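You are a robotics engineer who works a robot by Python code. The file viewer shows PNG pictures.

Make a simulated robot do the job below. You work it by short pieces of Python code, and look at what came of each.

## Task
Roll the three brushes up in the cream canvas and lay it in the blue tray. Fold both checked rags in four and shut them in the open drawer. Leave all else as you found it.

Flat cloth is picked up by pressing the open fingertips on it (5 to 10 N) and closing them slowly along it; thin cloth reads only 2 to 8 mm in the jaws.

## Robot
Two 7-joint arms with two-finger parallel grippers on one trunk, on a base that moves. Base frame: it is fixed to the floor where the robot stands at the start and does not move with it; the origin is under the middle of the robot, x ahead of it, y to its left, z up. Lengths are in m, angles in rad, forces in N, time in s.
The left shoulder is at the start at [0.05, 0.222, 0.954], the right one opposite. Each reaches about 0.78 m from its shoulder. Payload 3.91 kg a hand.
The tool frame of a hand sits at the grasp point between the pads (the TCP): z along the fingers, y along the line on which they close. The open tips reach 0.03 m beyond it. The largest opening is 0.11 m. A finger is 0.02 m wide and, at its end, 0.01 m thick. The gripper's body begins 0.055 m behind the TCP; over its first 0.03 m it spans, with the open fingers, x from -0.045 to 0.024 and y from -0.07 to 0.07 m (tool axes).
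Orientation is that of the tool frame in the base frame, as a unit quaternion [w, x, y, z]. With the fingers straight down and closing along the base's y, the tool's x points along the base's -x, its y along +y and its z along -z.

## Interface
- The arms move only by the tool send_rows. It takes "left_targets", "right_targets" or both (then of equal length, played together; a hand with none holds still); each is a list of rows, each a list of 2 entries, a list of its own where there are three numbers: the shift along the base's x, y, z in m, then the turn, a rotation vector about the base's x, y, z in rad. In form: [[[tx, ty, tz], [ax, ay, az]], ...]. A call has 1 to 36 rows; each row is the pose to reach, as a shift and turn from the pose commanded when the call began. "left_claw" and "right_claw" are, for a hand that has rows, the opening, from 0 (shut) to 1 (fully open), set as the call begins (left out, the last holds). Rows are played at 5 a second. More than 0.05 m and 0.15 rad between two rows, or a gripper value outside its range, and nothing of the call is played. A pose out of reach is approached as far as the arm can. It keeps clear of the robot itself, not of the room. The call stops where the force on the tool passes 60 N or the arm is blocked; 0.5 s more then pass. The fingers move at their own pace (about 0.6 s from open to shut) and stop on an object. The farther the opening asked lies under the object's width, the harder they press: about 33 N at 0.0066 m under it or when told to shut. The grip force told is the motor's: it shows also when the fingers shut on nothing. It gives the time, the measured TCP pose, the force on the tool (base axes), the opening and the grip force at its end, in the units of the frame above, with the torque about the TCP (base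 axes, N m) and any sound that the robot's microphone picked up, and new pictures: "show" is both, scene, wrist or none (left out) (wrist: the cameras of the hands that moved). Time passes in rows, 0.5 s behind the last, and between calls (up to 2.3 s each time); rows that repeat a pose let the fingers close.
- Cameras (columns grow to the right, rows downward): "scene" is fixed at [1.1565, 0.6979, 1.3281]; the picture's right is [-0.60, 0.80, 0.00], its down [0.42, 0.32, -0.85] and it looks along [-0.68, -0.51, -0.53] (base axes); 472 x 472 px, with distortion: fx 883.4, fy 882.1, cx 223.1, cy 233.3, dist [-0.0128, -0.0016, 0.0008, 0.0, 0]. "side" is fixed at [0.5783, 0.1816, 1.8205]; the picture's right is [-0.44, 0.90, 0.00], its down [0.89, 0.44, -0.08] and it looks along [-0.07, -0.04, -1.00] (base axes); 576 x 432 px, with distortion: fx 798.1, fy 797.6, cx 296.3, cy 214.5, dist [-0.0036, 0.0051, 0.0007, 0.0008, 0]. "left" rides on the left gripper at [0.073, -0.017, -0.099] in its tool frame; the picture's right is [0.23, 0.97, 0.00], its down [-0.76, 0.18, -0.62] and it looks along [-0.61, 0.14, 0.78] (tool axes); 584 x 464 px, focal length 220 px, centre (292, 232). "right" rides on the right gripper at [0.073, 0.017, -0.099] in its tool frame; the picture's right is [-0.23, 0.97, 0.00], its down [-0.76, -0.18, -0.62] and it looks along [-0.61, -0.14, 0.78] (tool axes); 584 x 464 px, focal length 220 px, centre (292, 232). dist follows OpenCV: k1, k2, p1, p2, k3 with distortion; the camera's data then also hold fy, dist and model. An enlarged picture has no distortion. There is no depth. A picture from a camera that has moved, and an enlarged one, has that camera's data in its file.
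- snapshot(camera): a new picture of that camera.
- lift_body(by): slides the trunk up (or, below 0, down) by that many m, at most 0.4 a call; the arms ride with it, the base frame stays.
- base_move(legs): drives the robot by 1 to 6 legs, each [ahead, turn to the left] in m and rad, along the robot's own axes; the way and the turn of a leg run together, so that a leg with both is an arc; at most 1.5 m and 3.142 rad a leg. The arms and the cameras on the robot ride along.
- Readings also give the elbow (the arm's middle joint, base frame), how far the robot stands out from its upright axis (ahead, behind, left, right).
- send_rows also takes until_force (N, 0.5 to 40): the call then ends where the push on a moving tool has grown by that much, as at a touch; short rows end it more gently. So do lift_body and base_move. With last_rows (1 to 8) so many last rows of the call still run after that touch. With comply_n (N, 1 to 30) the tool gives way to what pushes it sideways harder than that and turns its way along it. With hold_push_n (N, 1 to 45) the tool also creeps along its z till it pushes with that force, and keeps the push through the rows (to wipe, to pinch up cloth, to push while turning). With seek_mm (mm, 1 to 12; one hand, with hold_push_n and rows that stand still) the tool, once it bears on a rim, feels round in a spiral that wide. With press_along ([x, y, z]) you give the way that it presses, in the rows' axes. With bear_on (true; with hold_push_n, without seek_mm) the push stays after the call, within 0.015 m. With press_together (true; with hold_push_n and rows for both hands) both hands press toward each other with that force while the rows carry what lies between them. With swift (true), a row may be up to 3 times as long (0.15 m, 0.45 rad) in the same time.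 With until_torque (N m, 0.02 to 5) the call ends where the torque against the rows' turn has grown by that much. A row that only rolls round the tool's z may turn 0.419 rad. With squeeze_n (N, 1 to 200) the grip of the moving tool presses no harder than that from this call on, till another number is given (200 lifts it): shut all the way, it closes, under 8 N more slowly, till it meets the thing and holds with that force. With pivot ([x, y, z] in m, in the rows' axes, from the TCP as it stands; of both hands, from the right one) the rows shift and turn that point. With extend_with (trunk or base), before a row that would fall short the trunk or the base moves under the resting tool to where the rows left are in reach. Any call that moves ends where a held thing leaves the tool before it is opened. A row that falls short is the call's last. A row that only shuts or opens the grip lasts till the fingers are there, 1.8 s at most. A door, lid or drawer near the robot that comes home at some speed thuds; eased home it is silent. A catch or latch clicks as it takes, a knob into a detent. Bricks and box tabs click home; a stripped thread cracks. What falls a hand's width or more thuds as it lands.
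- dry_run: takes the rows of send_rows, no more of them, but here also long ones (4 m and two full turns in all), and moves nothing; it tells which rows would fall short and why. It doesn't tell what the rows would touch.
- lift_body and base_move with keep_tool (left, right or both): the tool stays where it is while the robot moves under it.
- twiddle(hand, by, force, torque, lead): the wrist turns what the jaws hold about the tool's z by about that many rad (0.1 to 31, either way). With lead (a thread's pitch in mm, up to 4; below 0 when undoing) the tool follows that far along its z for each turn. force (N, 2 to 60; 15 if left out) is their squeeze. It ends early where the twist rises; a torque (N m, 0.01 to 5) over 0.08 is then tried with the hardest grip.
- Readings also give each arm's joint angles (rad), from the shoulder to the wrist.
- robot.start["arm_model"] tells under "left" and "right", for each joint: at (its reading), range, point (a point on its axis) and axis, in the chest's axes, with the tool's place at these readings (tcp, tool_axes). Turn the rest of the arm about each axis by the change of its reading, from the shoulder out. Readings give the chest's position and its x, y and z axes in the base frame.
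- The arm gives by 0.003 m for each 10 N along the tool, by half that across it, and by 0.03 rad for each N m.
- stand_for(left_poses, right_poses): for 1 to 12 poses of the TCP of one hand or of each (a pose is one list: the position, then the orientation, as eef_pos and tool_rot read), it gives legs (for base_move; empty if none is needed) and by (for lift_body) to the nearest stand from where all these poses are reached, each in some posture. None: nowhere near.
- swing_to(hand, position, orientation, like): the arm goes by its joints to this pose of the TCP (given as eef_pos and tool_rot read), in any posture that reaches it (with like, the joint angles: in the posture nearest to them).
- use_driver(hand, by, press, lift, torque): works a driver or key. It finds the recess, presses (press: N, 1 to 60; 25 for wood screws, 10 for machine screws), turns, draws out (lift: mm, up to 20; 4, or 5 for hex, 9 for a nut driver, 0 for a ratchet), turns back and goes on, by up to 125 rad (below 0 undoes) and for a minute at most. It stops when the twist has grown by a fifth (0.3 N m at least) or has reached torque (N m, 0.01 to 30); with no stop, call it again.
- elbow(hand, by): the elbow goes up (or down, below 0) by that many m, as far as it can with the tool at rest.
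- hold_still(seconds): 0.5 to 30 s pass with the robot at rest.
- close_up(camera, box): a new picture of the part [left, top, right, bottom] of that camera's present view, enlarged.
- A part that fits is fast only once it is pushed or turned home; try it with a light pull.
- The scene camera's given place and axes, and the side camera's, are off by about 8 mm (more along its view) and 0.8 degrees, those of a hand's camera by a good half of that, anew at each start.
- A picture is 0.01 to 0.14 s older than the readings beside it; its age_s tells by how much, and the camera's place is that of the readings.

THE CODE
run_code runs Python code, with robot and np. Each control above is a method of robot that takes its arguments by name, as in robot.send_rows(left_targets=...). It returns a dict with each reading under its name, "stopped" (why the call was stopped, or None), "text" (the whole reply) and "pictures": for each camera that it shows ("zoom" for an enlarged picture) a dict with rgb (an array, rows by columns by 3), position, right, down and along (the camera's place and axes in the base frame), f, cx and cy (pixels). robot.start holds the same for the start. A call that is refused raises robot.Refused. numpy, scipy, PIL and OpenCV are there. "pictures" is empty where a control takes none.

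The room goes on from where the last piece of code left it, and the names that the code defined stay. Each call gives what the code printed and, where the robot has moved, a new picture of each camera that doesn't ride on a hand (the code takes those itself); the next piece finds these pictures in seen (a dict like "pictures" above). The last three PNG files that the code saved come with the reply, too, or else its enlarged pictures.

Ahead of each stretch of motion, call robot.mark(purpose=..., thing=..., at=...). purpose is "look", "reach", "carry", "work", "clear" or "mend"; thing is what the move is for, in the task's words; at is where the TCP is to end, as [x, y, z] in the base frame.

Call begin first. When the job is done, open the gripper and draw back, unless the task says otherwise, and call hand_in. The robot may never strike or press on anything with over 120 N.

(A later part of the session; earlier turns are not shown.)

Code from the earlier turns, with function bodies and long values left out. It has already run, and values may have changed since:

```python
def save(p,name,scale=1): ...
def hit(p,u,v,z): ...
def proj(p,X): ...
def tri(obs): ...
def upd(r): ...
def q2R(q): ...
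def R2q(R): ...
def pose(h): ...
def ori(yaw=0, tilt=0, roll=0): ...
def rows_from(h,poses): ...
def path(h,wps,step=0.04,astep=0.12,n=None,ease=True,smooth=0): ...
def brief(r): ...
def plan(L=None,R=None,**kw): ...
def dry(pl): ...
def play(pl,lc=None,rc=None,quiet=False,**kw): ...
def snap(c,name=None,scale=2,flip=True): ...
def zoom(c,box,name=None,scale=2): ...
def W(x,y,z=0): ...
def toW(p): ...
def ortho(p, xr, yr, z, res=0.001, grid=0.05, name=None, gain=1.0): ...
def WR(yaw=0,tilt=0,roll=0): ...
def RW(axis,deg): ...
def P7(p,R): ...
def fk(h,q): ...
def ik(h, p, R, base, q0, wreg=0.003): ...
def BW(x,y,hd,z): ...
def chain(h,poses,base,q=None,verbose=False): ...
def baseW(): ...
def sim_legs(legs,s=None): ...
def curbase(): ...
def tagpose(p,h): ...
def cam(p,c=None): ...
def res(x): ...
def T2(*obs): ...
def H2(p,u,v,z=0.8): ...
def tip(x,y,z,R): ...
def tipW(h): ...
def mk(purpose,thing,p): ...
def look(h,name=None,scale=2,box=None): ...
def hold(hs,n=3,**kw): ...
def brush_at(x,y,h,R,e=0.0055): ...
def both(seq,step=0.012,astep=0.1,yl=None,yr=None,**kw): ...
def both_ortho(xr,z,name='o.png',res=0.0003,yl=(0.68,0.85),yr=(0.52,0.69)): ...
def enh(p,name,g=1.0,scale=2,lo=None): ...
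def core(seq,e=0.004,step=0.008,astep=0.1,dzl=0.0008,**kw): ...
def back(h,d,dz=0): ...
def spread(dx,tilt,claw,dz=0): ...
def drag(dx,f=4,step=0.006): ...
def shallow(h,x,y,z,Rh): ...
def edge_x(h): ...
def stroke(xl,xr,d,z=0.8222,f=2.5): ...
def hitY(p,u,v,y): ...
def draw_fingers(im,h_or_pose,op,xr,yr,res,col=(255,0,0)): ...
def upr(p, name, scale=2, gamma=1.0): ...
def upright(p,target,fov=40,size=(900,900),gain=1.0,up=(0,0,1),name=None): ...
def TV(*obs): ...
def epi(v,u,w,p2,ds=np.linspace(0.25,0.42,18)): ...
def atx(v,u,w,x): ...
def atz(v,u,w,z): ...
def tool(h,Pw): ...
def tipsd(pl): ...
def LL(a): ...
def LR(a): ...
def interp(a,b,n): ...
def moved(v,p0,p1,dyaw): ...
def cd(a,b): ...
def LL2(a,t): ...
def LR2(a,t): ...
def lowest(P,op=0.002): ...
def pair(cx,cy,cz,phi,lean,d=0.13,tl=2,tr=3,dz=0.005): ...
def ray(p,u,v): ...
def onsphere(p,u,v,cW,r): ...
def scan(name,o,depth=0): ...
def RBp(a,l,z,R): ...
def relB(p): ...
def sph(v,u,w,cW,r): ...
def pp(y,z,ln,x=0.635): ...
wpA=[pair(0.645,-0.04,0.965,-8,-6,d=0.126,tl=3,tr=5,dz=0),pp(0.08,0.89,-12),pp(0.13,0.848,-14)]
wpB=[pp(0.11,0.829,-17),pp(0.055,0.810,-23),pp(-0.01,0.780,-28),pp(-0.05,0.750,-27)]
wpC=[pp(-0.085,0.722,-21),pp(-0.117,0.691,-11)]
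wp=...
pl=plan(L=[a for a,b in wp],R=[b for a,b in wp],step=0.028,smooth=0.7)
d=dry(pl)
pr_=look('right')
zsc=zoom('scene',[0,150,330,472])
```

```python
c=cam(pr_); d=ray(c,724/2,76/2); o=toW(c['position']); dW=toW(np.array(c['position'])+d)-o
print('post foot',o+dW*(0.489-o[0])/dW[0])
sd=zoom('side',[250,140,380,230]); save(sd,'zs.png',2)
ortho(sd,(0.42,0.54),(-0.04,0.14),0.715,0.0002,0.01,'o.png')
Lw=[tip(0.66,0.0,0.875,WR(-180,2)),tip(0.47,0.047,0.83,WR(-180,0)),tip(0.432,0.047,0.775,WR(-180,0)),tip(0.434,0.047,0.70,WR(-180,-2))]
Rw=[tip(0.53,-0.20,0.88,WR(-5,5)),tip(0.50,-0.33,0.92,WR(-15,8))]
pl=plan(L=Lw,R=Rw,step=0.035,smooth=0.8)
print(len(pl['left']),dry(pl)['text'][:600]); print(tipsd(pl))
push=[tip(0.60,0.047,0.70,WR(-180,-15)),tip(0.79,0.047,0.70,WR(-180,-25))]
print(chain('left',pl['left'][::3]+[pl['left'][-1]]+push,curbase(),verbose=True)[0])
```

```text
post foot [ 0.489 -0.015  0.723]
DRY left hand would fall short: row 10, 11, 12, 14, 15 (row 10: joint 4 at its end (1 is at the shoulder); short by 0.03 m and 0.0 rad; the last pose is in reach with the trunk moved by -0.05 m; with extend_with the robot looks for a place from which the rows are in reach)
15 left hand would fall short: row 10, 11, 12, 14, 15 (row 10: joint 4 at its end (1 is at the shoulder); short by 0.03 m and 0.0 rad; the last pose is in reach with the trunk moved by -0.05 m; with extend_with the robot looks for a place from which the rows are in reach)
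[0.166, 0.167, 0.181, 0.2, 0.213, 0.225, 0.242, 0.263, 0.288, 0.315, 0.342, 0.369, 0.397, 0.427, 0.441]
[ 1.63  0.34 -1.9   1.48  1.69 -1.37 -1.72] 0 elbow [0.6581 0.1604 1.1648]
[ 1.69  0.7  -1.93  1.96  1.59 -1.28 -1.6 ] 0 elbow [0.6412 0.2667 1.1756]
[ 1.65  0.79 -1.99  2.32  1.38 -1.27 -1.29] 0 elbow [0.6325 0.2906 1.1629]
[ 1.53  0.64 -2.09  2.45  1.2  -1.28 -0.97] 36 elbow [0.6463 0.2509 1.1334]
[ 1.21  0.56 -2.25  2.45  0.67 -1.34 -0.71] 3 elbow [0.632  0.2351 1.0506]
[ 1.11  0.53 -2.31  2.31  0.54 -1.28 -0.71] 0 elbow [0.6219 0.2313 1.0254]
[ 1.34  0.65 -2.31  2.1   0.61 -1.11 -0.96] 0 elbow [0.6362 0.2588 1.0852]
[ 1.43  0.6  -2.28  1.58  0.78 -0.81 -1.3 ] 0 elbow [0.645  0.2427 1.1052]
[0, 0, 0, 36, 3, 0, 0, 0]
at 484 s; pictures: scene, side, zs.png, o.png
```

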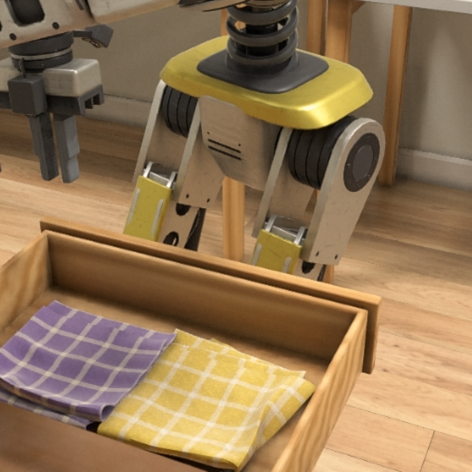

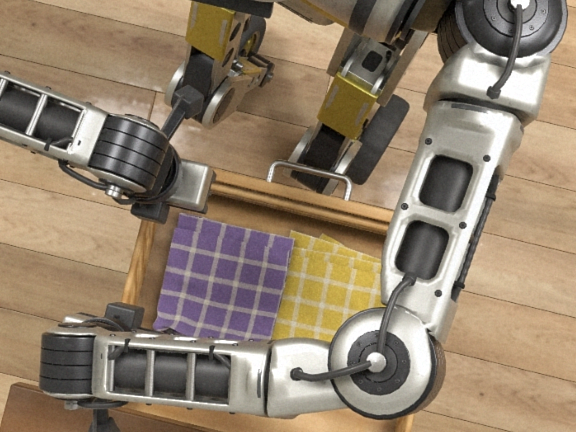

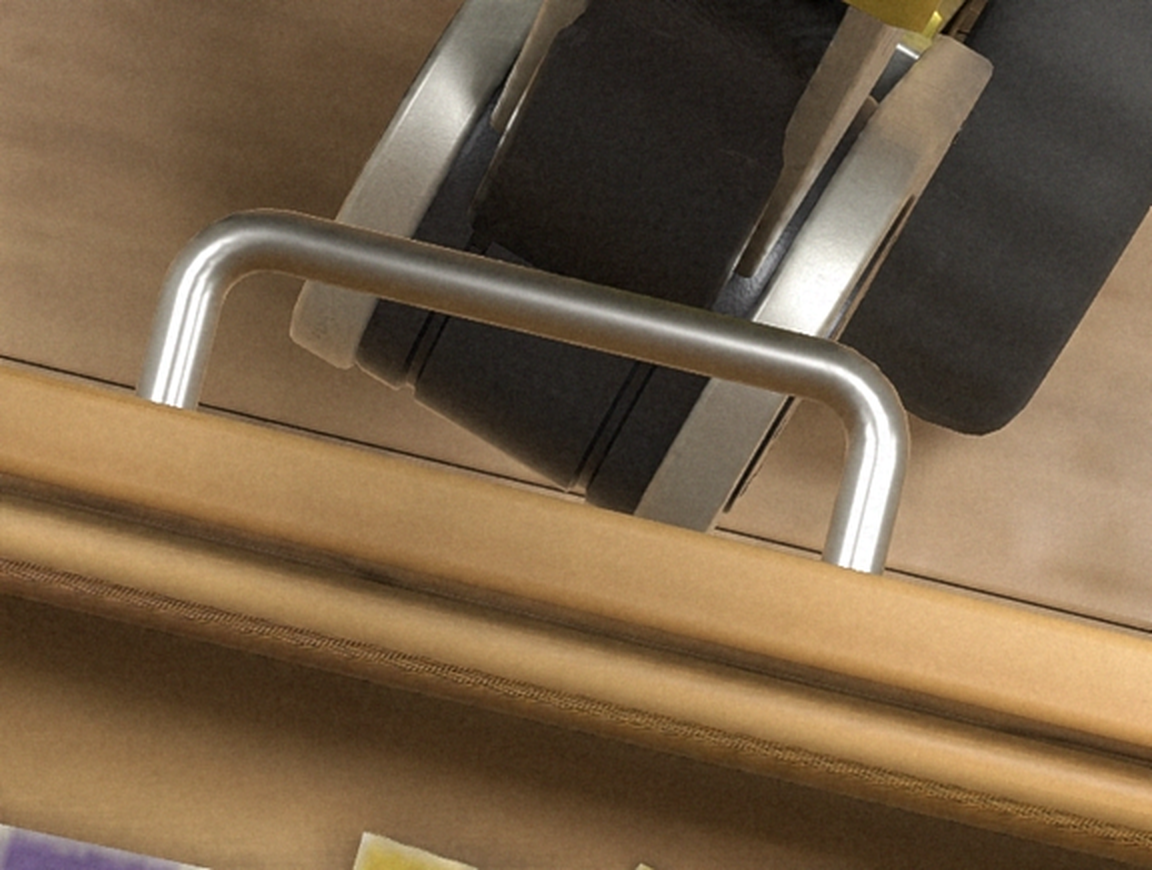

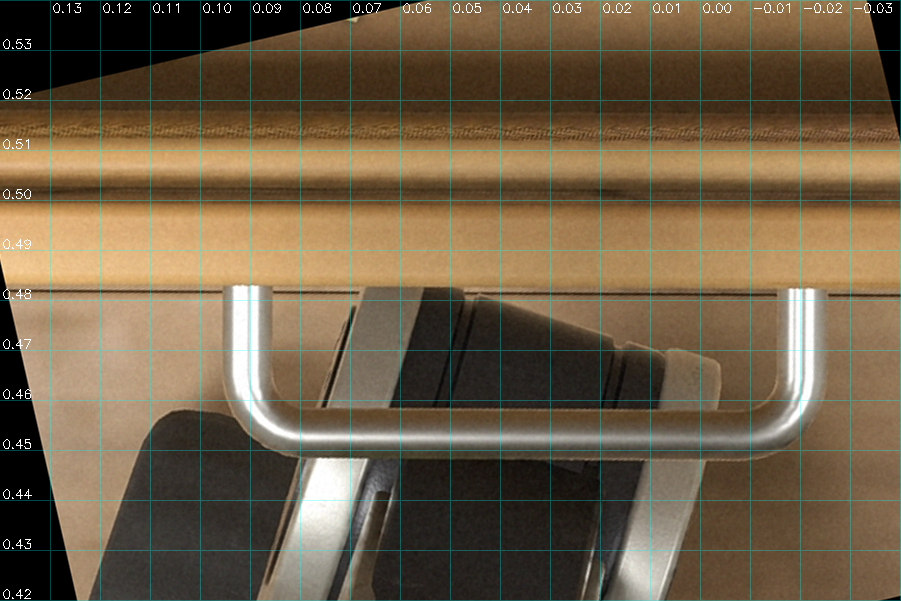

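```python
def LH(ln,tl): return RW('x',ln)*WR(-180,tl)
print(LH(15,0).apply([0,0,1]), toW(LH(15,0).apply([0,0,1])))
Lw=[tip(0.66,-0.03,0.865,LH(9,2)),tip(0.49,0.015,0.805,LH(17,1)),tip(0.432,0.022,0.77,LH(17,1)),tip(0.430,0.038,0.702,LH(15,0))]
Rw=[tip(0.53,-0.22,0.88,WR(-5,5)),tip(0.50,-0.35,0.92,WR(-15,8))]
pl=plan(L=Lw,R=Rw,step=0.035,smooth=0.6)
print(len(pl['left']),dry(pl)['text'][:600]); print(tipsd(pl))
print([np.round(toW(p+0.03*R.apply([0,0,1])),3).tolist() for p,R in pl['left'][-7:]])
push=[tip(0.60,0.038,0.702,LH(8,-15)),tip(0.80,0.038,0.702,LH(0,-25))]
print(chain('left',pl['left'][::3]+[pl['left'][-1]]+push,curbase(),verbose=True)[0])
pl2=plan(L=Lw+push,step=0.045); print(dry(pl2)['text'][:400])
```

```text
[-0.0578  0.2523 -0.9659] [-0.      0.2588 -0.9659]
DRY left hand would fall short: row 12, 13 (row 12: the arm would meet the robot's body; short by 0.009 m and 0.0 rad; the last pose is in reach with the trunk moved by -0.05 m; with extend_with the robot looks for a place from which the rows are in reach)
13 left hand would fall short: row 12, 13 (row 12: the arm would meet the robot's body; short by 0.009 m and 0.0 rad; the last pose is in reach with the trunk moved by -0.05 m; with extend_with the robot looks for a place from which the rows are in reach)
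[0.163, 0.162, 0.175, 0.186, 0.202, 0.226, 0.254, 0.286, 0.319, 0.353, 0.39, 0.431, 0.451]
[[0.537, 0.003, 0.821], [0.505, 0.011, 0.81], [0.474, 0.017, 0.795], [0.445, 0.021, 0.777], [0.432, 0.027, 0.751], [0.43, 0.034, 0.717], [0.43, 0.038, 0.702]]
[ 1.63  0.32 -1.91  1.48  1.69 -1.38 -1.71] 0 elbow [0.6578 0.1545 1.1651]
[ 1.68  0.5  -1.98  1.91  1.6  -1.38 -1.45] 0 elbow [0.6553 0.2068 1.1754]
[ 1.6   0.42 -2.06  2.16  1.46 -1.38 -1.08] 0 elbow [0.6581 0.1829 1.1518]
[ 1.4   0.24 -2.15  2.27  1.27 -1.41 -0.72] 0 elbow [0.6501 0.1347 1.0937]
[ 1.23  0.24 -2.31  2.16  0.99 -1.32 -0.68] 0 elbow [0.635  0.1392 1.0424]
[ 1.23  0.24 -2.31  2.16  0.99 -1.32 -0.68] 0 elbow [0.635  0.1392 1.0424]
[ 1.44  0.43 -2.4   2.03  0.81 -1.15 -0.9 ] 0 elbow [0.6532 0.1936 1.1046]
[ 1.51  0.51 -2.41  1.54  0.85 -0.73 -1.24] 0 elbow [0.6531 0.2156 1.1226]
[0, 0, 0, 0, 0, 0, 0, 0]
DRY left hand would fall short: row 5, 6, 7, 8, 9, 10, 11, 12, 13, 14, 15 (row 5: the arm would meet the other arm; short by 0.017 m and 0.017 rad; another posture of the arm reaches the last pose; with extend_with the robot looks for a place from which the rows are in reach)
left hand would fall short: row 5, 6, 7, 8, 9, 10, 11, 12, 13, 14, 15 (row 5: the arm would meet the other arm; short by 0.017 m and 0.017 rad; another posture of the arm reaches the last pose; with extend_with the robot looks for a place from which the rows are in reach)
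at 484 s; pictures: scene, side
```

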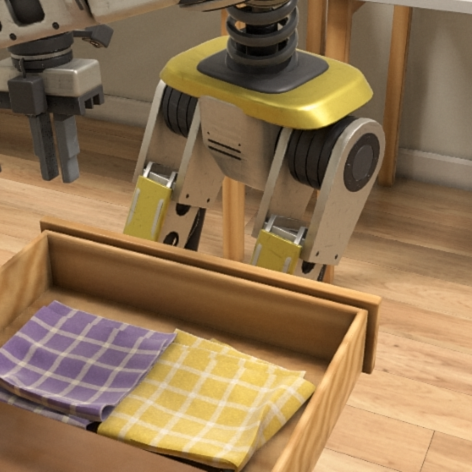

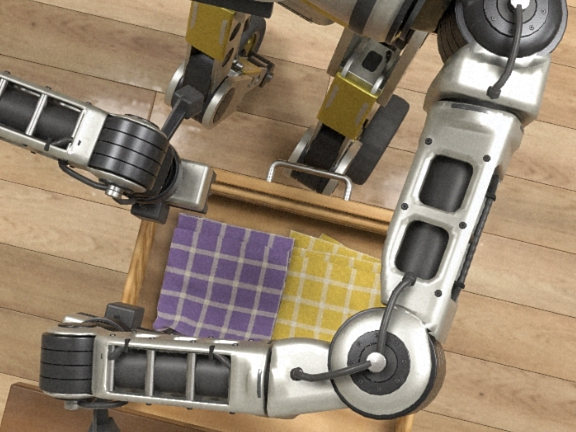

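```python
mk('reach','drawer',tip(0.432,0.038,0.702,WR(-180,-4))[0])
r=upd(robot.base_move(legs=[[-0.11,0]])); brief(r); print(baseW(),tipW('left'),tipW('right'))
Lw=[tip(0.57,-0.01,0.85,WR(-180,1)),tip(0.47,0.035,0.805,WR(-180,-1)),tip(0.426,0.038,0.765,WR(-180,-3)),tip(0.430,0.038,0.702,WR(-180,-5))]
Rw=[tip(0.42,-0.19,0.88,WR(-8,5)),tip(0.40,-0.33,0.92,WR(-18,6))]
pl=plan(L=Lw,R=Rw,step=0.03,smooth=0.6)
d=dry(pl); print(len(pl['left']),d['text'][:500]); print(tipsd(pl))
print([np.round(toW(p+0.03*R.apply([0,0,1])),3).tolist() for p,R in pl['left'][-7:]])
if 'every row' in d['text']:
    r=play(pl); print(tipW('left'),tipW('right'))
    pl_=look('left','l.png')
    sd=zoom('side',[100,140,480,425]); save(sd,'zs.png',2)
```

```text
t=485.6 stopped=None
 left p=[0.6136, 0.0645, 0.8883] F=[-2.5, -0.5, -0.7] op=0.016 gf=0.1
 right p=[0.4442, 0.025, 0.8877] F=[0.1, -0.8, 1.2] op=0.0166 gf=0.1
(np.float64(0.14055170049018348), np.float64(0.004946664463833943), np.float64(-0.3111474735072685)) [ 0.6111 -0.0709  0.8585] [ 0.4406 -0.0718  0.8579]
DRY every row is in reach
12 every row is in reach
[0.166, 0.17, 0.185, 0.202, 0.223, 0.249, 0.279, 0.309, 0.34, 0.374, 0.412, 0.429]
[[0.499, 0.022, 0.818], [0.475, 0.032, 0.807], [0.453, 0.036, 0.79], [0.433, 0.037, 0.77], [0.427, 0.038, 0.744], [0.429, 0.038, 0.715], [0.43, 0.038, 0.702]]
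t=488.4 stopped=None
 left p=[0.4075, 0.1322, 0.7316] F=[-1.6, -0.4, 0.2] op=0.016 gf=0.2
 right p=[0.4595, -0.2322, 0.9501] F=[0.4, -0.5, 0.6] op=0.0166 gf=0.1
[0.4293 0.0378 0.7017] [ 0.399  -0.3298  0.9203]
at 488 s; pictures: scene, side, l.png, zs.png
```

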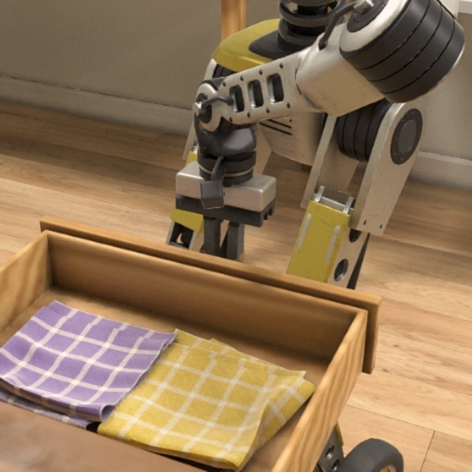

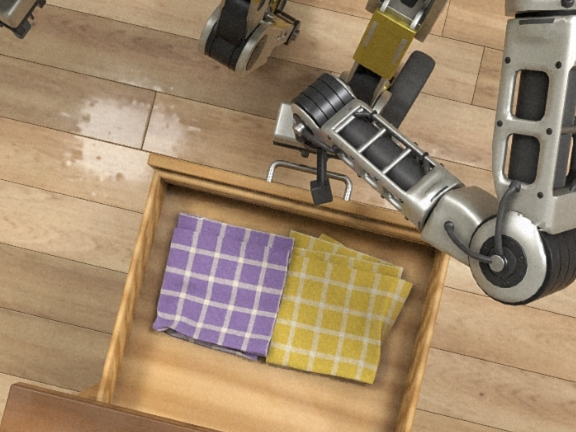

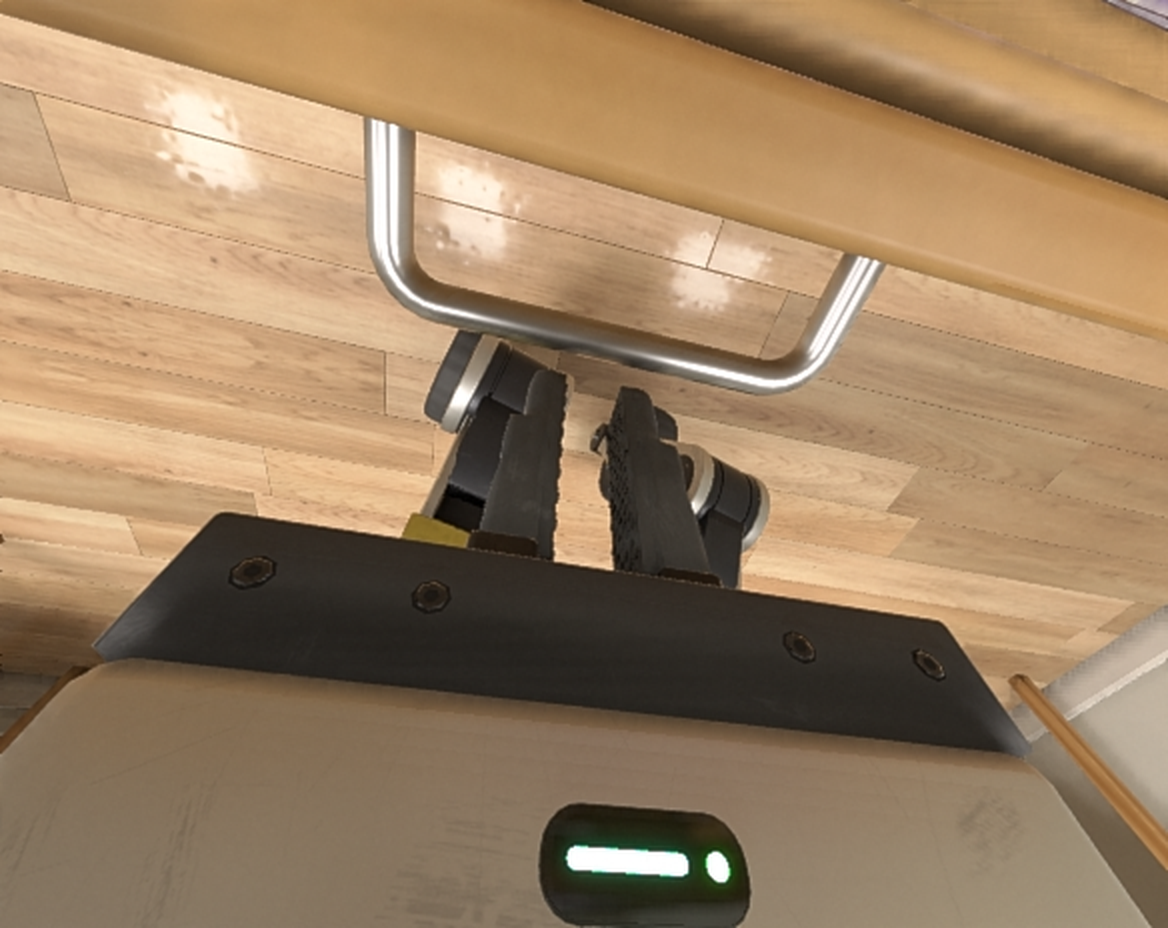

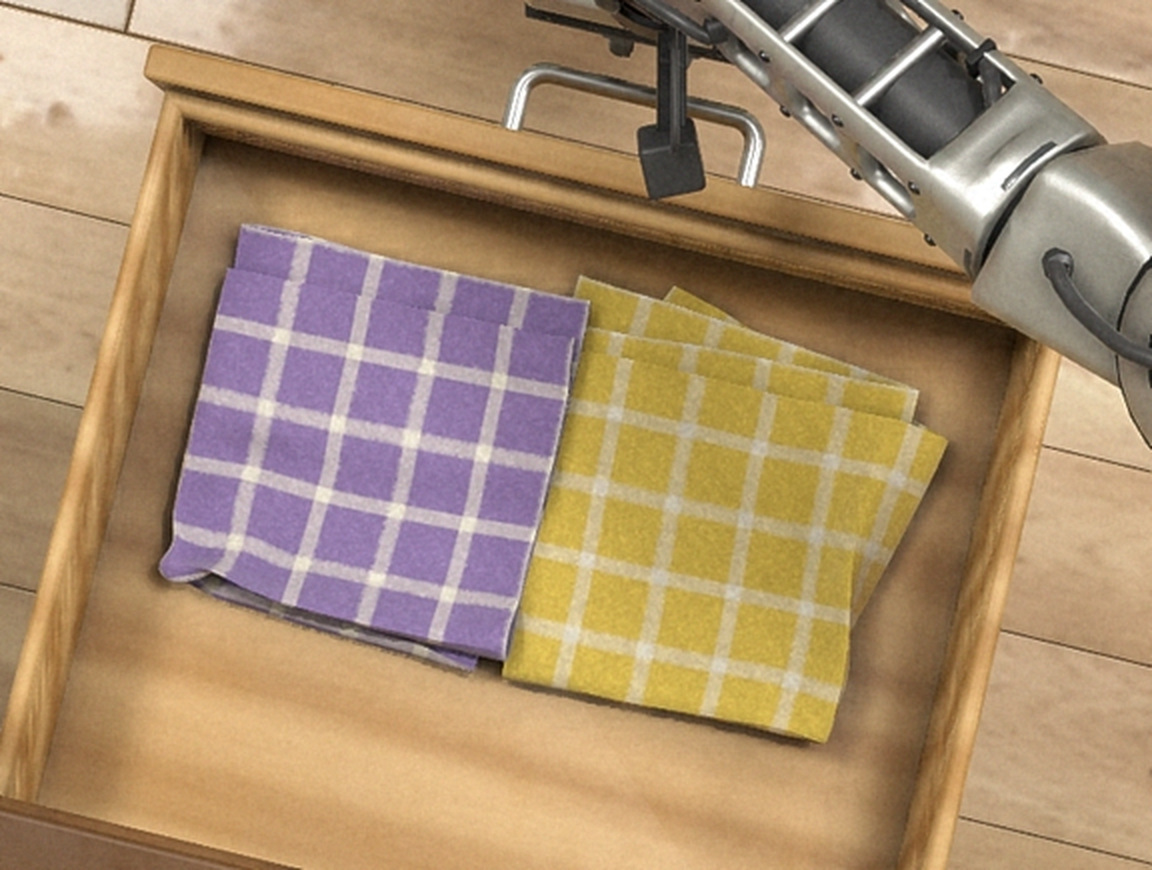

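```python
Lw=[tip(0.445,0.038,0.698,WR(-180,-6)),tip(0.60,0.038,0.695,WR(-180,-15)),tip(0.742,0.038,0.695,WR(-180,-22))]
pl=plan(L=Lw,step=0.018)
pl['left']=[interp(pose('left'),pl['left'][0],1)[0]]+pl['left'][1:]
d=dry(pl); assert 'every row' in d['text']
print(len(pl['left']))
mk('work','drawer',tip(0.79,0.038,0.695,WR(-180,-24))[0])
r=play(pl); print(tipW('left')); print([l for l in r['text'].split('\n') if 'sound' in l or 'heard' in l])
pl_=look('left','l.png')
```

```text
DRY every row is in reach
18
t=492.4 stopped=None
 left p=[0.6995, 0.1988, 0.7207] F=[-10.2, -3.8, -5.7] op=0.0158 gf=0.1
 right p=[0.4594, -0.2319, 0.95] F=[0.2, 0.2, 1.4] op=0.0166 gf=0.0
[0.7371 0.0376 0.6927]
[]
at 493 s; pictures: scene, side, l.png
```

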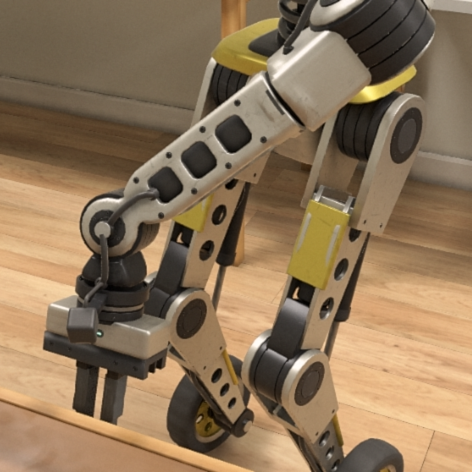

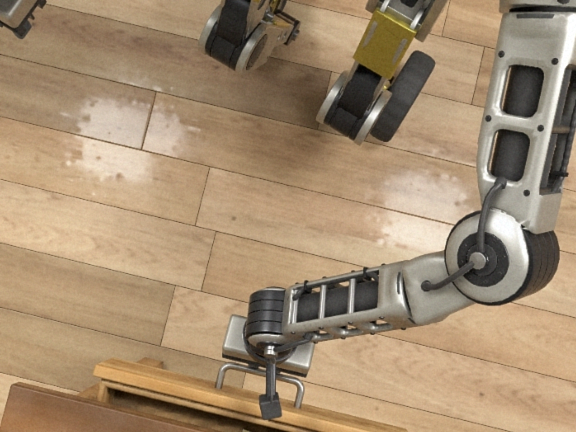

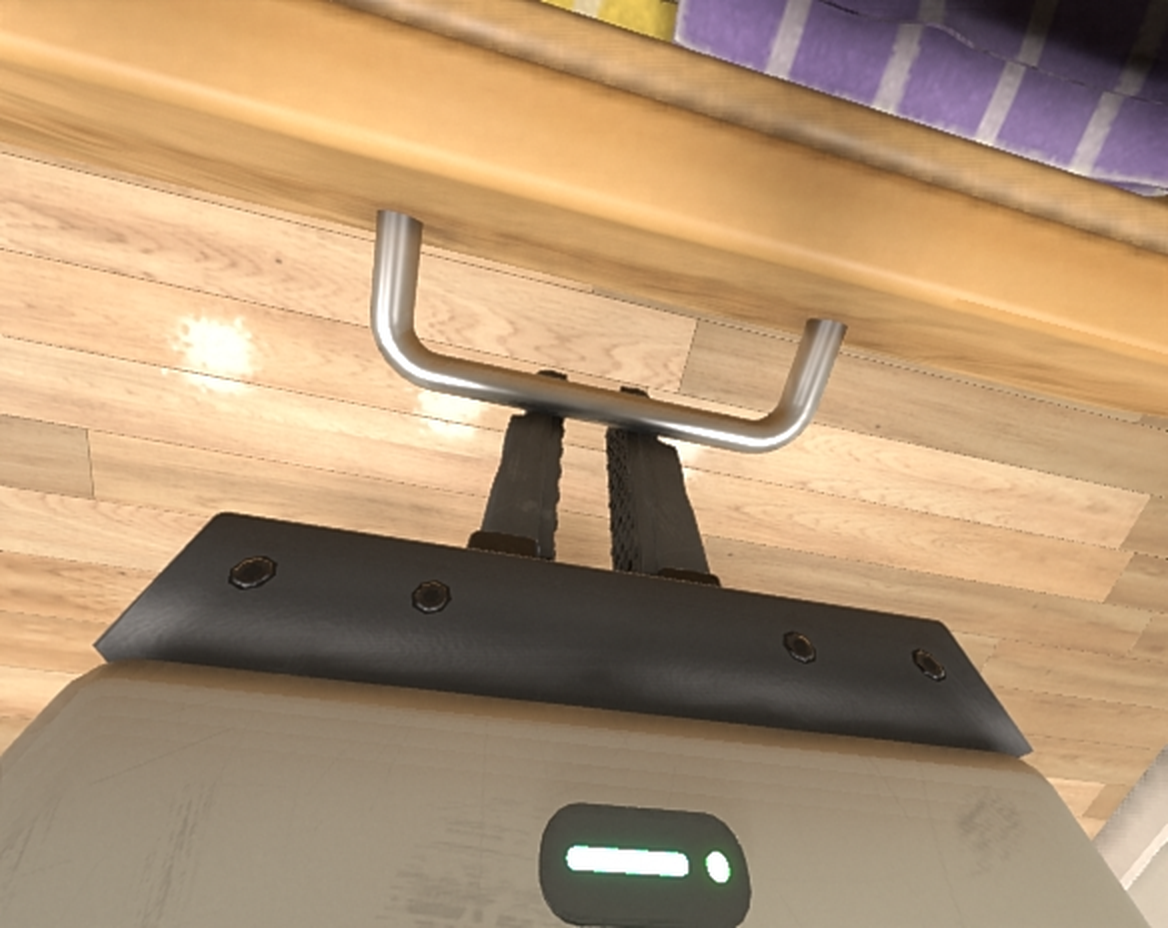

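```python
Lw=[tip(0.78,0.038,0.693,WR(-180,-26)),tip(0.835,0.038,0.693,WR(-180,-27))]
pl=plan(L=Lw,step=0.005,ease=False)
d=dry(pl); print(len(pl['left']),d['text'][:200])
r=play(pl,until_force=12); print(tipW('left')); print(r['text'][:1500])
pl_=look('left','l.png'); sd=zoom('side',[0,300,330,432]); save(sd,'zs.png',2)
```

```text
DRY every row is in reach
20 every row is in reach
t=495.1 stopped=stopped in row 10 (left hand): the force on the tool changed by as much as was asked; the commanded pose now lies on the row's line, as far along as the tool got
 left p=[0.7348, 0.2067, 0.7176] F=[-2.0, 0.6, -0.6] op=0.0162 gf=0.4
 right p=[0.4597, -0.2318, 0.9499] F=[-0.6, -0.1, 1.5] op=0.0166 gf=0.1
 heard thud
[0.7754 0.0375 0.6906]
t: 495.1
left_eef_pos: [0.7348, 0.2067, 0.7176]
left_tool_rot: [-0.026, 0.969, 0.11, 0.221]
left_force: [-2.0, 0.6, -0.6]
left_wrist_torque: [-0.23, -0.14, -0.06]
left_opening: 0.0162
left_grasp_force: 0.4
left_joint angles: [1.288, 0.396, -2.089, 1.042, 1.077, -0.731, -1.744]
left_elbow: [0.478, 0.332, 1.066]
right_eef_pos: [0.4597, -0.2318, 0.9499]
right_tool_rot: [0.051, 0.044, 0.998, -0.002]
right_force: [-0.6, -0.1, 1.5]
right_wrist_torque: [0.06, -0.11, -0.1]
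right_opening: 0.0166
right_grasp_force: 0.1
right_joint angles: [1.625, 1.183, -1.695, 2.295, 1.447, -1.459, 1.126]
right_elbow: [0.275, -0.466, 1.159]
left joints allow a turn about the tool's z of: [1.396, -6.109]
trunk travel left (down, up): [-0.396, 0.086]
robot x, y, heading: [0.1357, 0.0362, -0.086]
stands out: [0.62, 0.29, 0.39, 0.55]
chest position: [0.1354, 0.0374, 1.1544]
chest axes: [[0.9966, -0.0821, 0.0], [0.0821, 0.9966, 0.0], [0.0, 0.0, 1.0]]
heard: thud
stopped in row 10 (left hand): the force on the tool changed by as much as was asked; the commanded pose now lies on the row's line, as far along as the tool got
at 495 s; pictures: scene, side, l.png, zs.png
```

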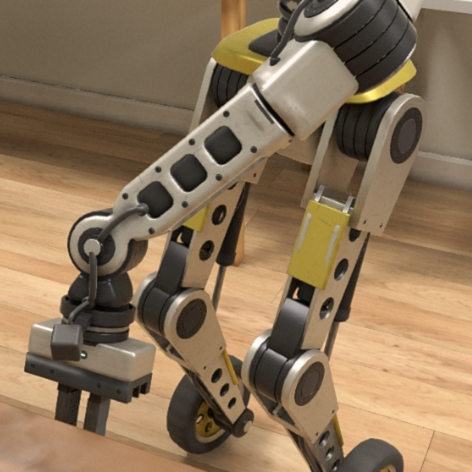

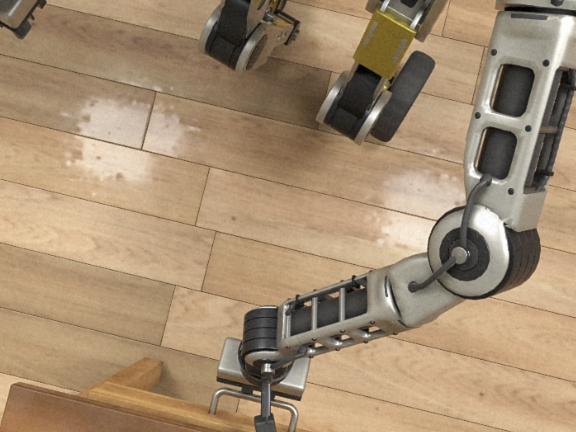

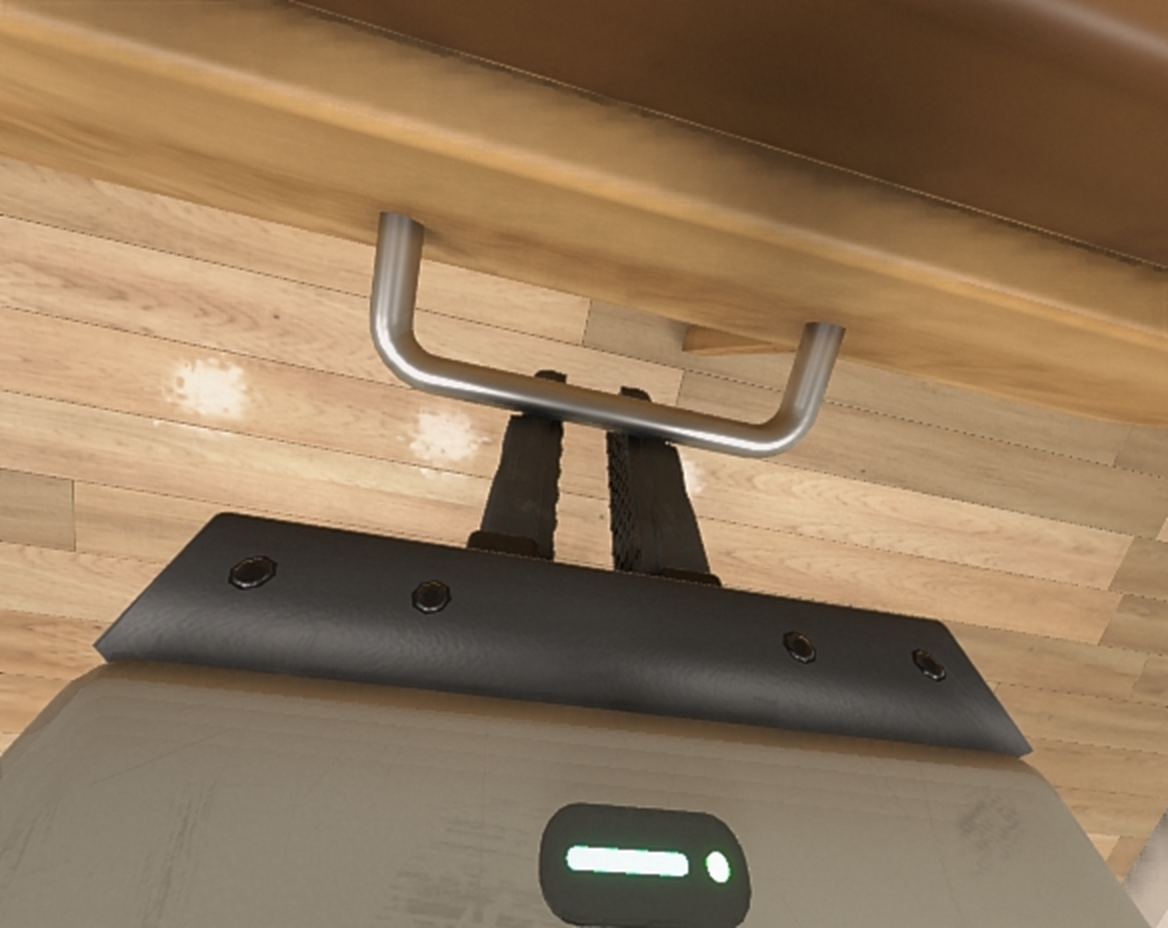

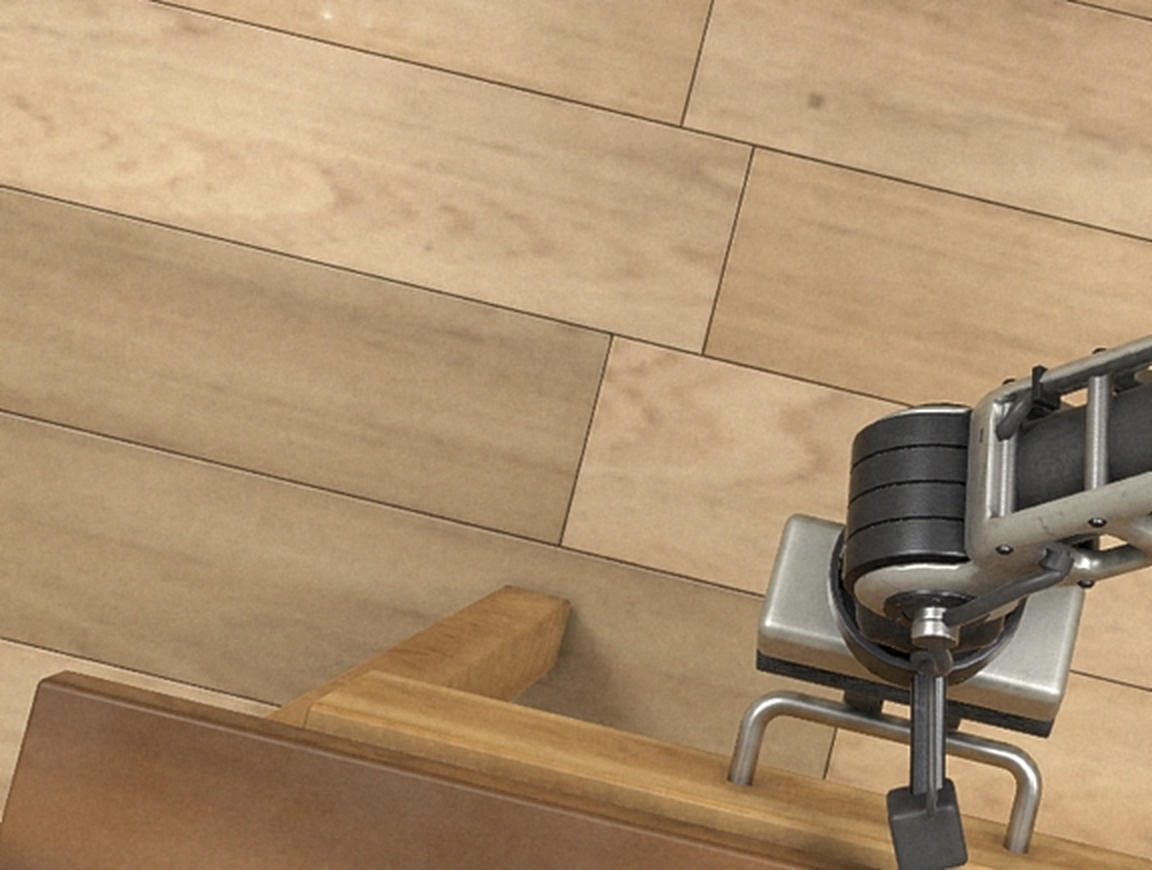

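```python
pr_=look('right'); 
uv=proj(cam(pr_),W(0.82,-0.16,0.72)); print(uv)
b=[int(uv[0]-45),int(uv[1]-36),int(uv[0]+45),int(uv[1]+36)]
z=look('right',box=b); v=upright(z,(0.82,-0.16,0.72),fov=22,size=(1000,800),gain=1.8,name='v.png')
sd=zoom('side',[50,370,140,432]); save(sd,'zs.png',2); enh(pr_,'r.png',0.7)
```

```text
[458.1811 241.1528]
at 495 s; pictures: v.png, zs.png, r.png
```

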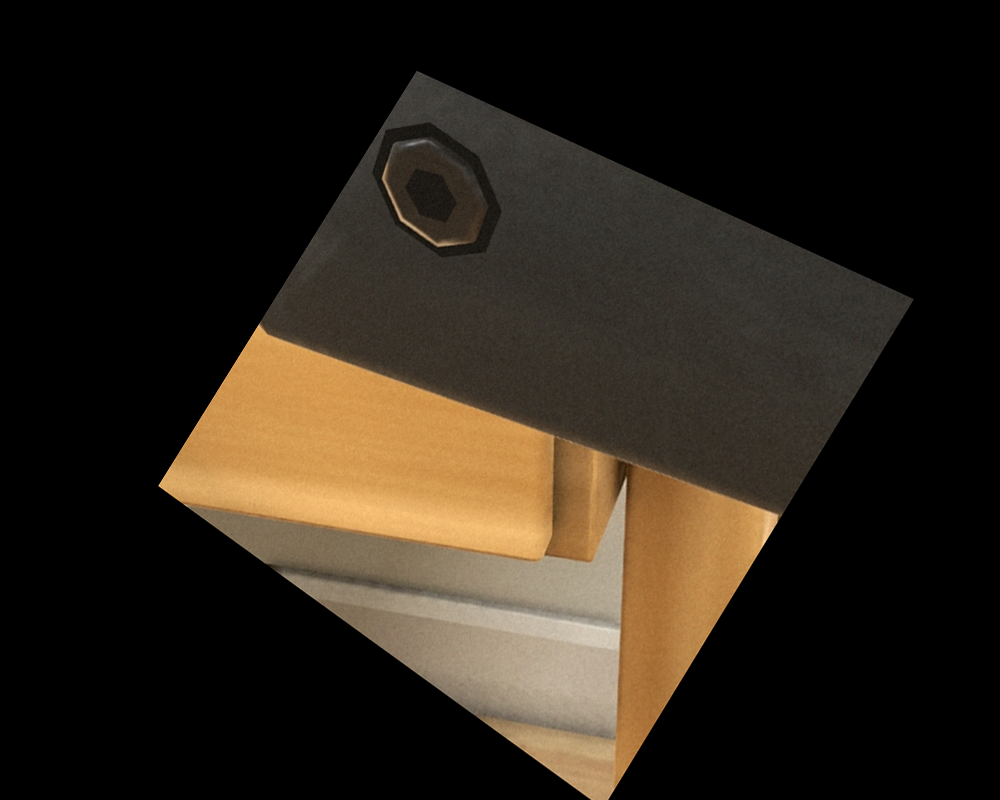

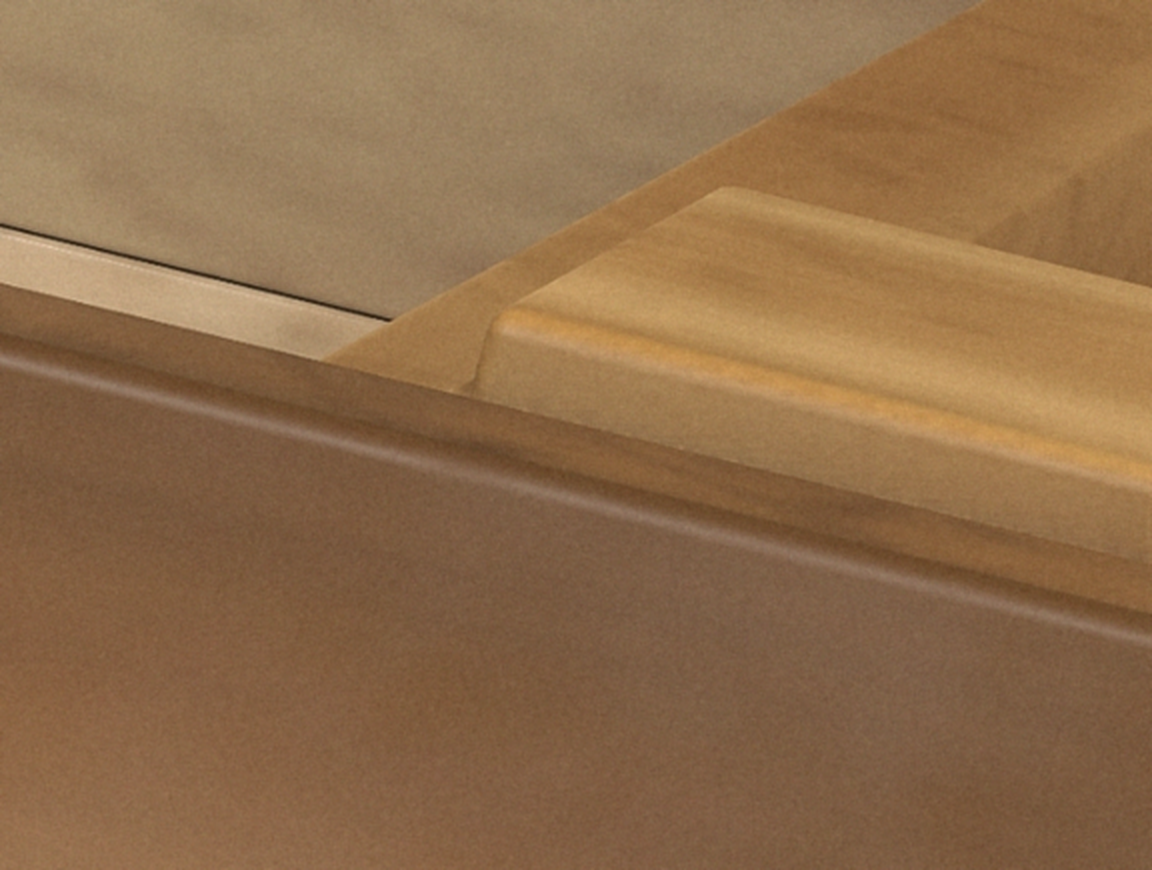

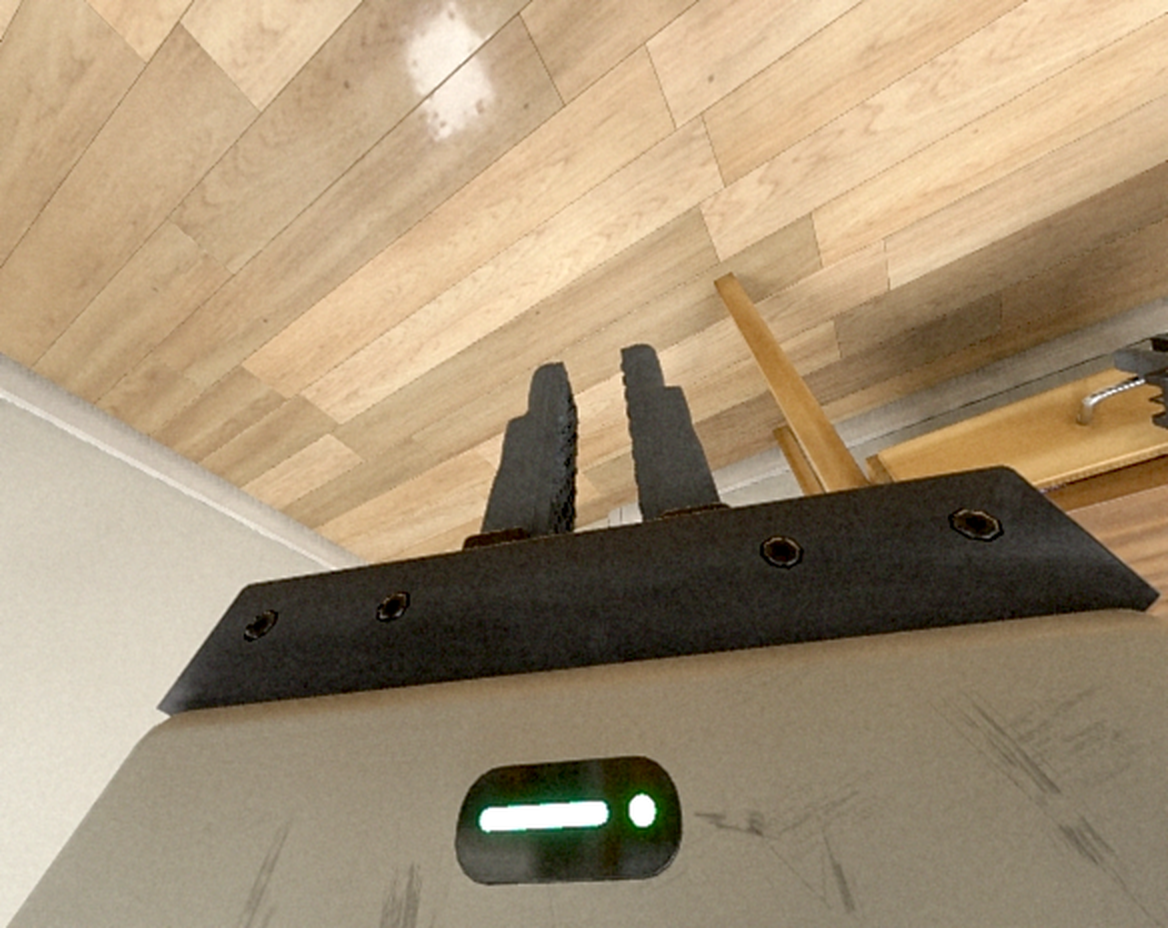

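```python
Lw=[tip(0.72,0.04,0.71,WR(-178,-25)),tip(0.62,0.11,0.80,WR(-160,-14)),tip(0.56,0.17,0.90,WR(-140,-6))]
pl=plan(L=Lw,step=0.035,smooth=1)
pl['right']=[pose('right')]*len(pl['left'])
d=dry(pl); assert 'every row' in d['text']
mk('clear','drawer',Lw[-1][0])
r=play(pl,lc=1.0,rc=1.0); print(tipW('left'),tipW('right'))
pl_=look('left','l.png'); sd=zoom('side',[0,280,400,432]); save(sd,'zs.png',2)
pr_=look('right'); enh(pr_,'r.png',0.7)
```

```text
DRY every row is in reach
t=497.7 stopped=None
 left p=[0.5063, 0.2879, 0.9306] F=[-1.3, -0.1, 0.4] op=0.1096 gf=0.1
 right p=[0.4598, -0.2319, 0.9496] F=[-0.4, -1.5, 1.1] op=0.11 gf=0.0
[0.5601 0.1695 0.9007] [ 0.3993 -0.3296  0.9198]
at 498 s; pictures: scene, side, l.png, zs.png, r.png
```

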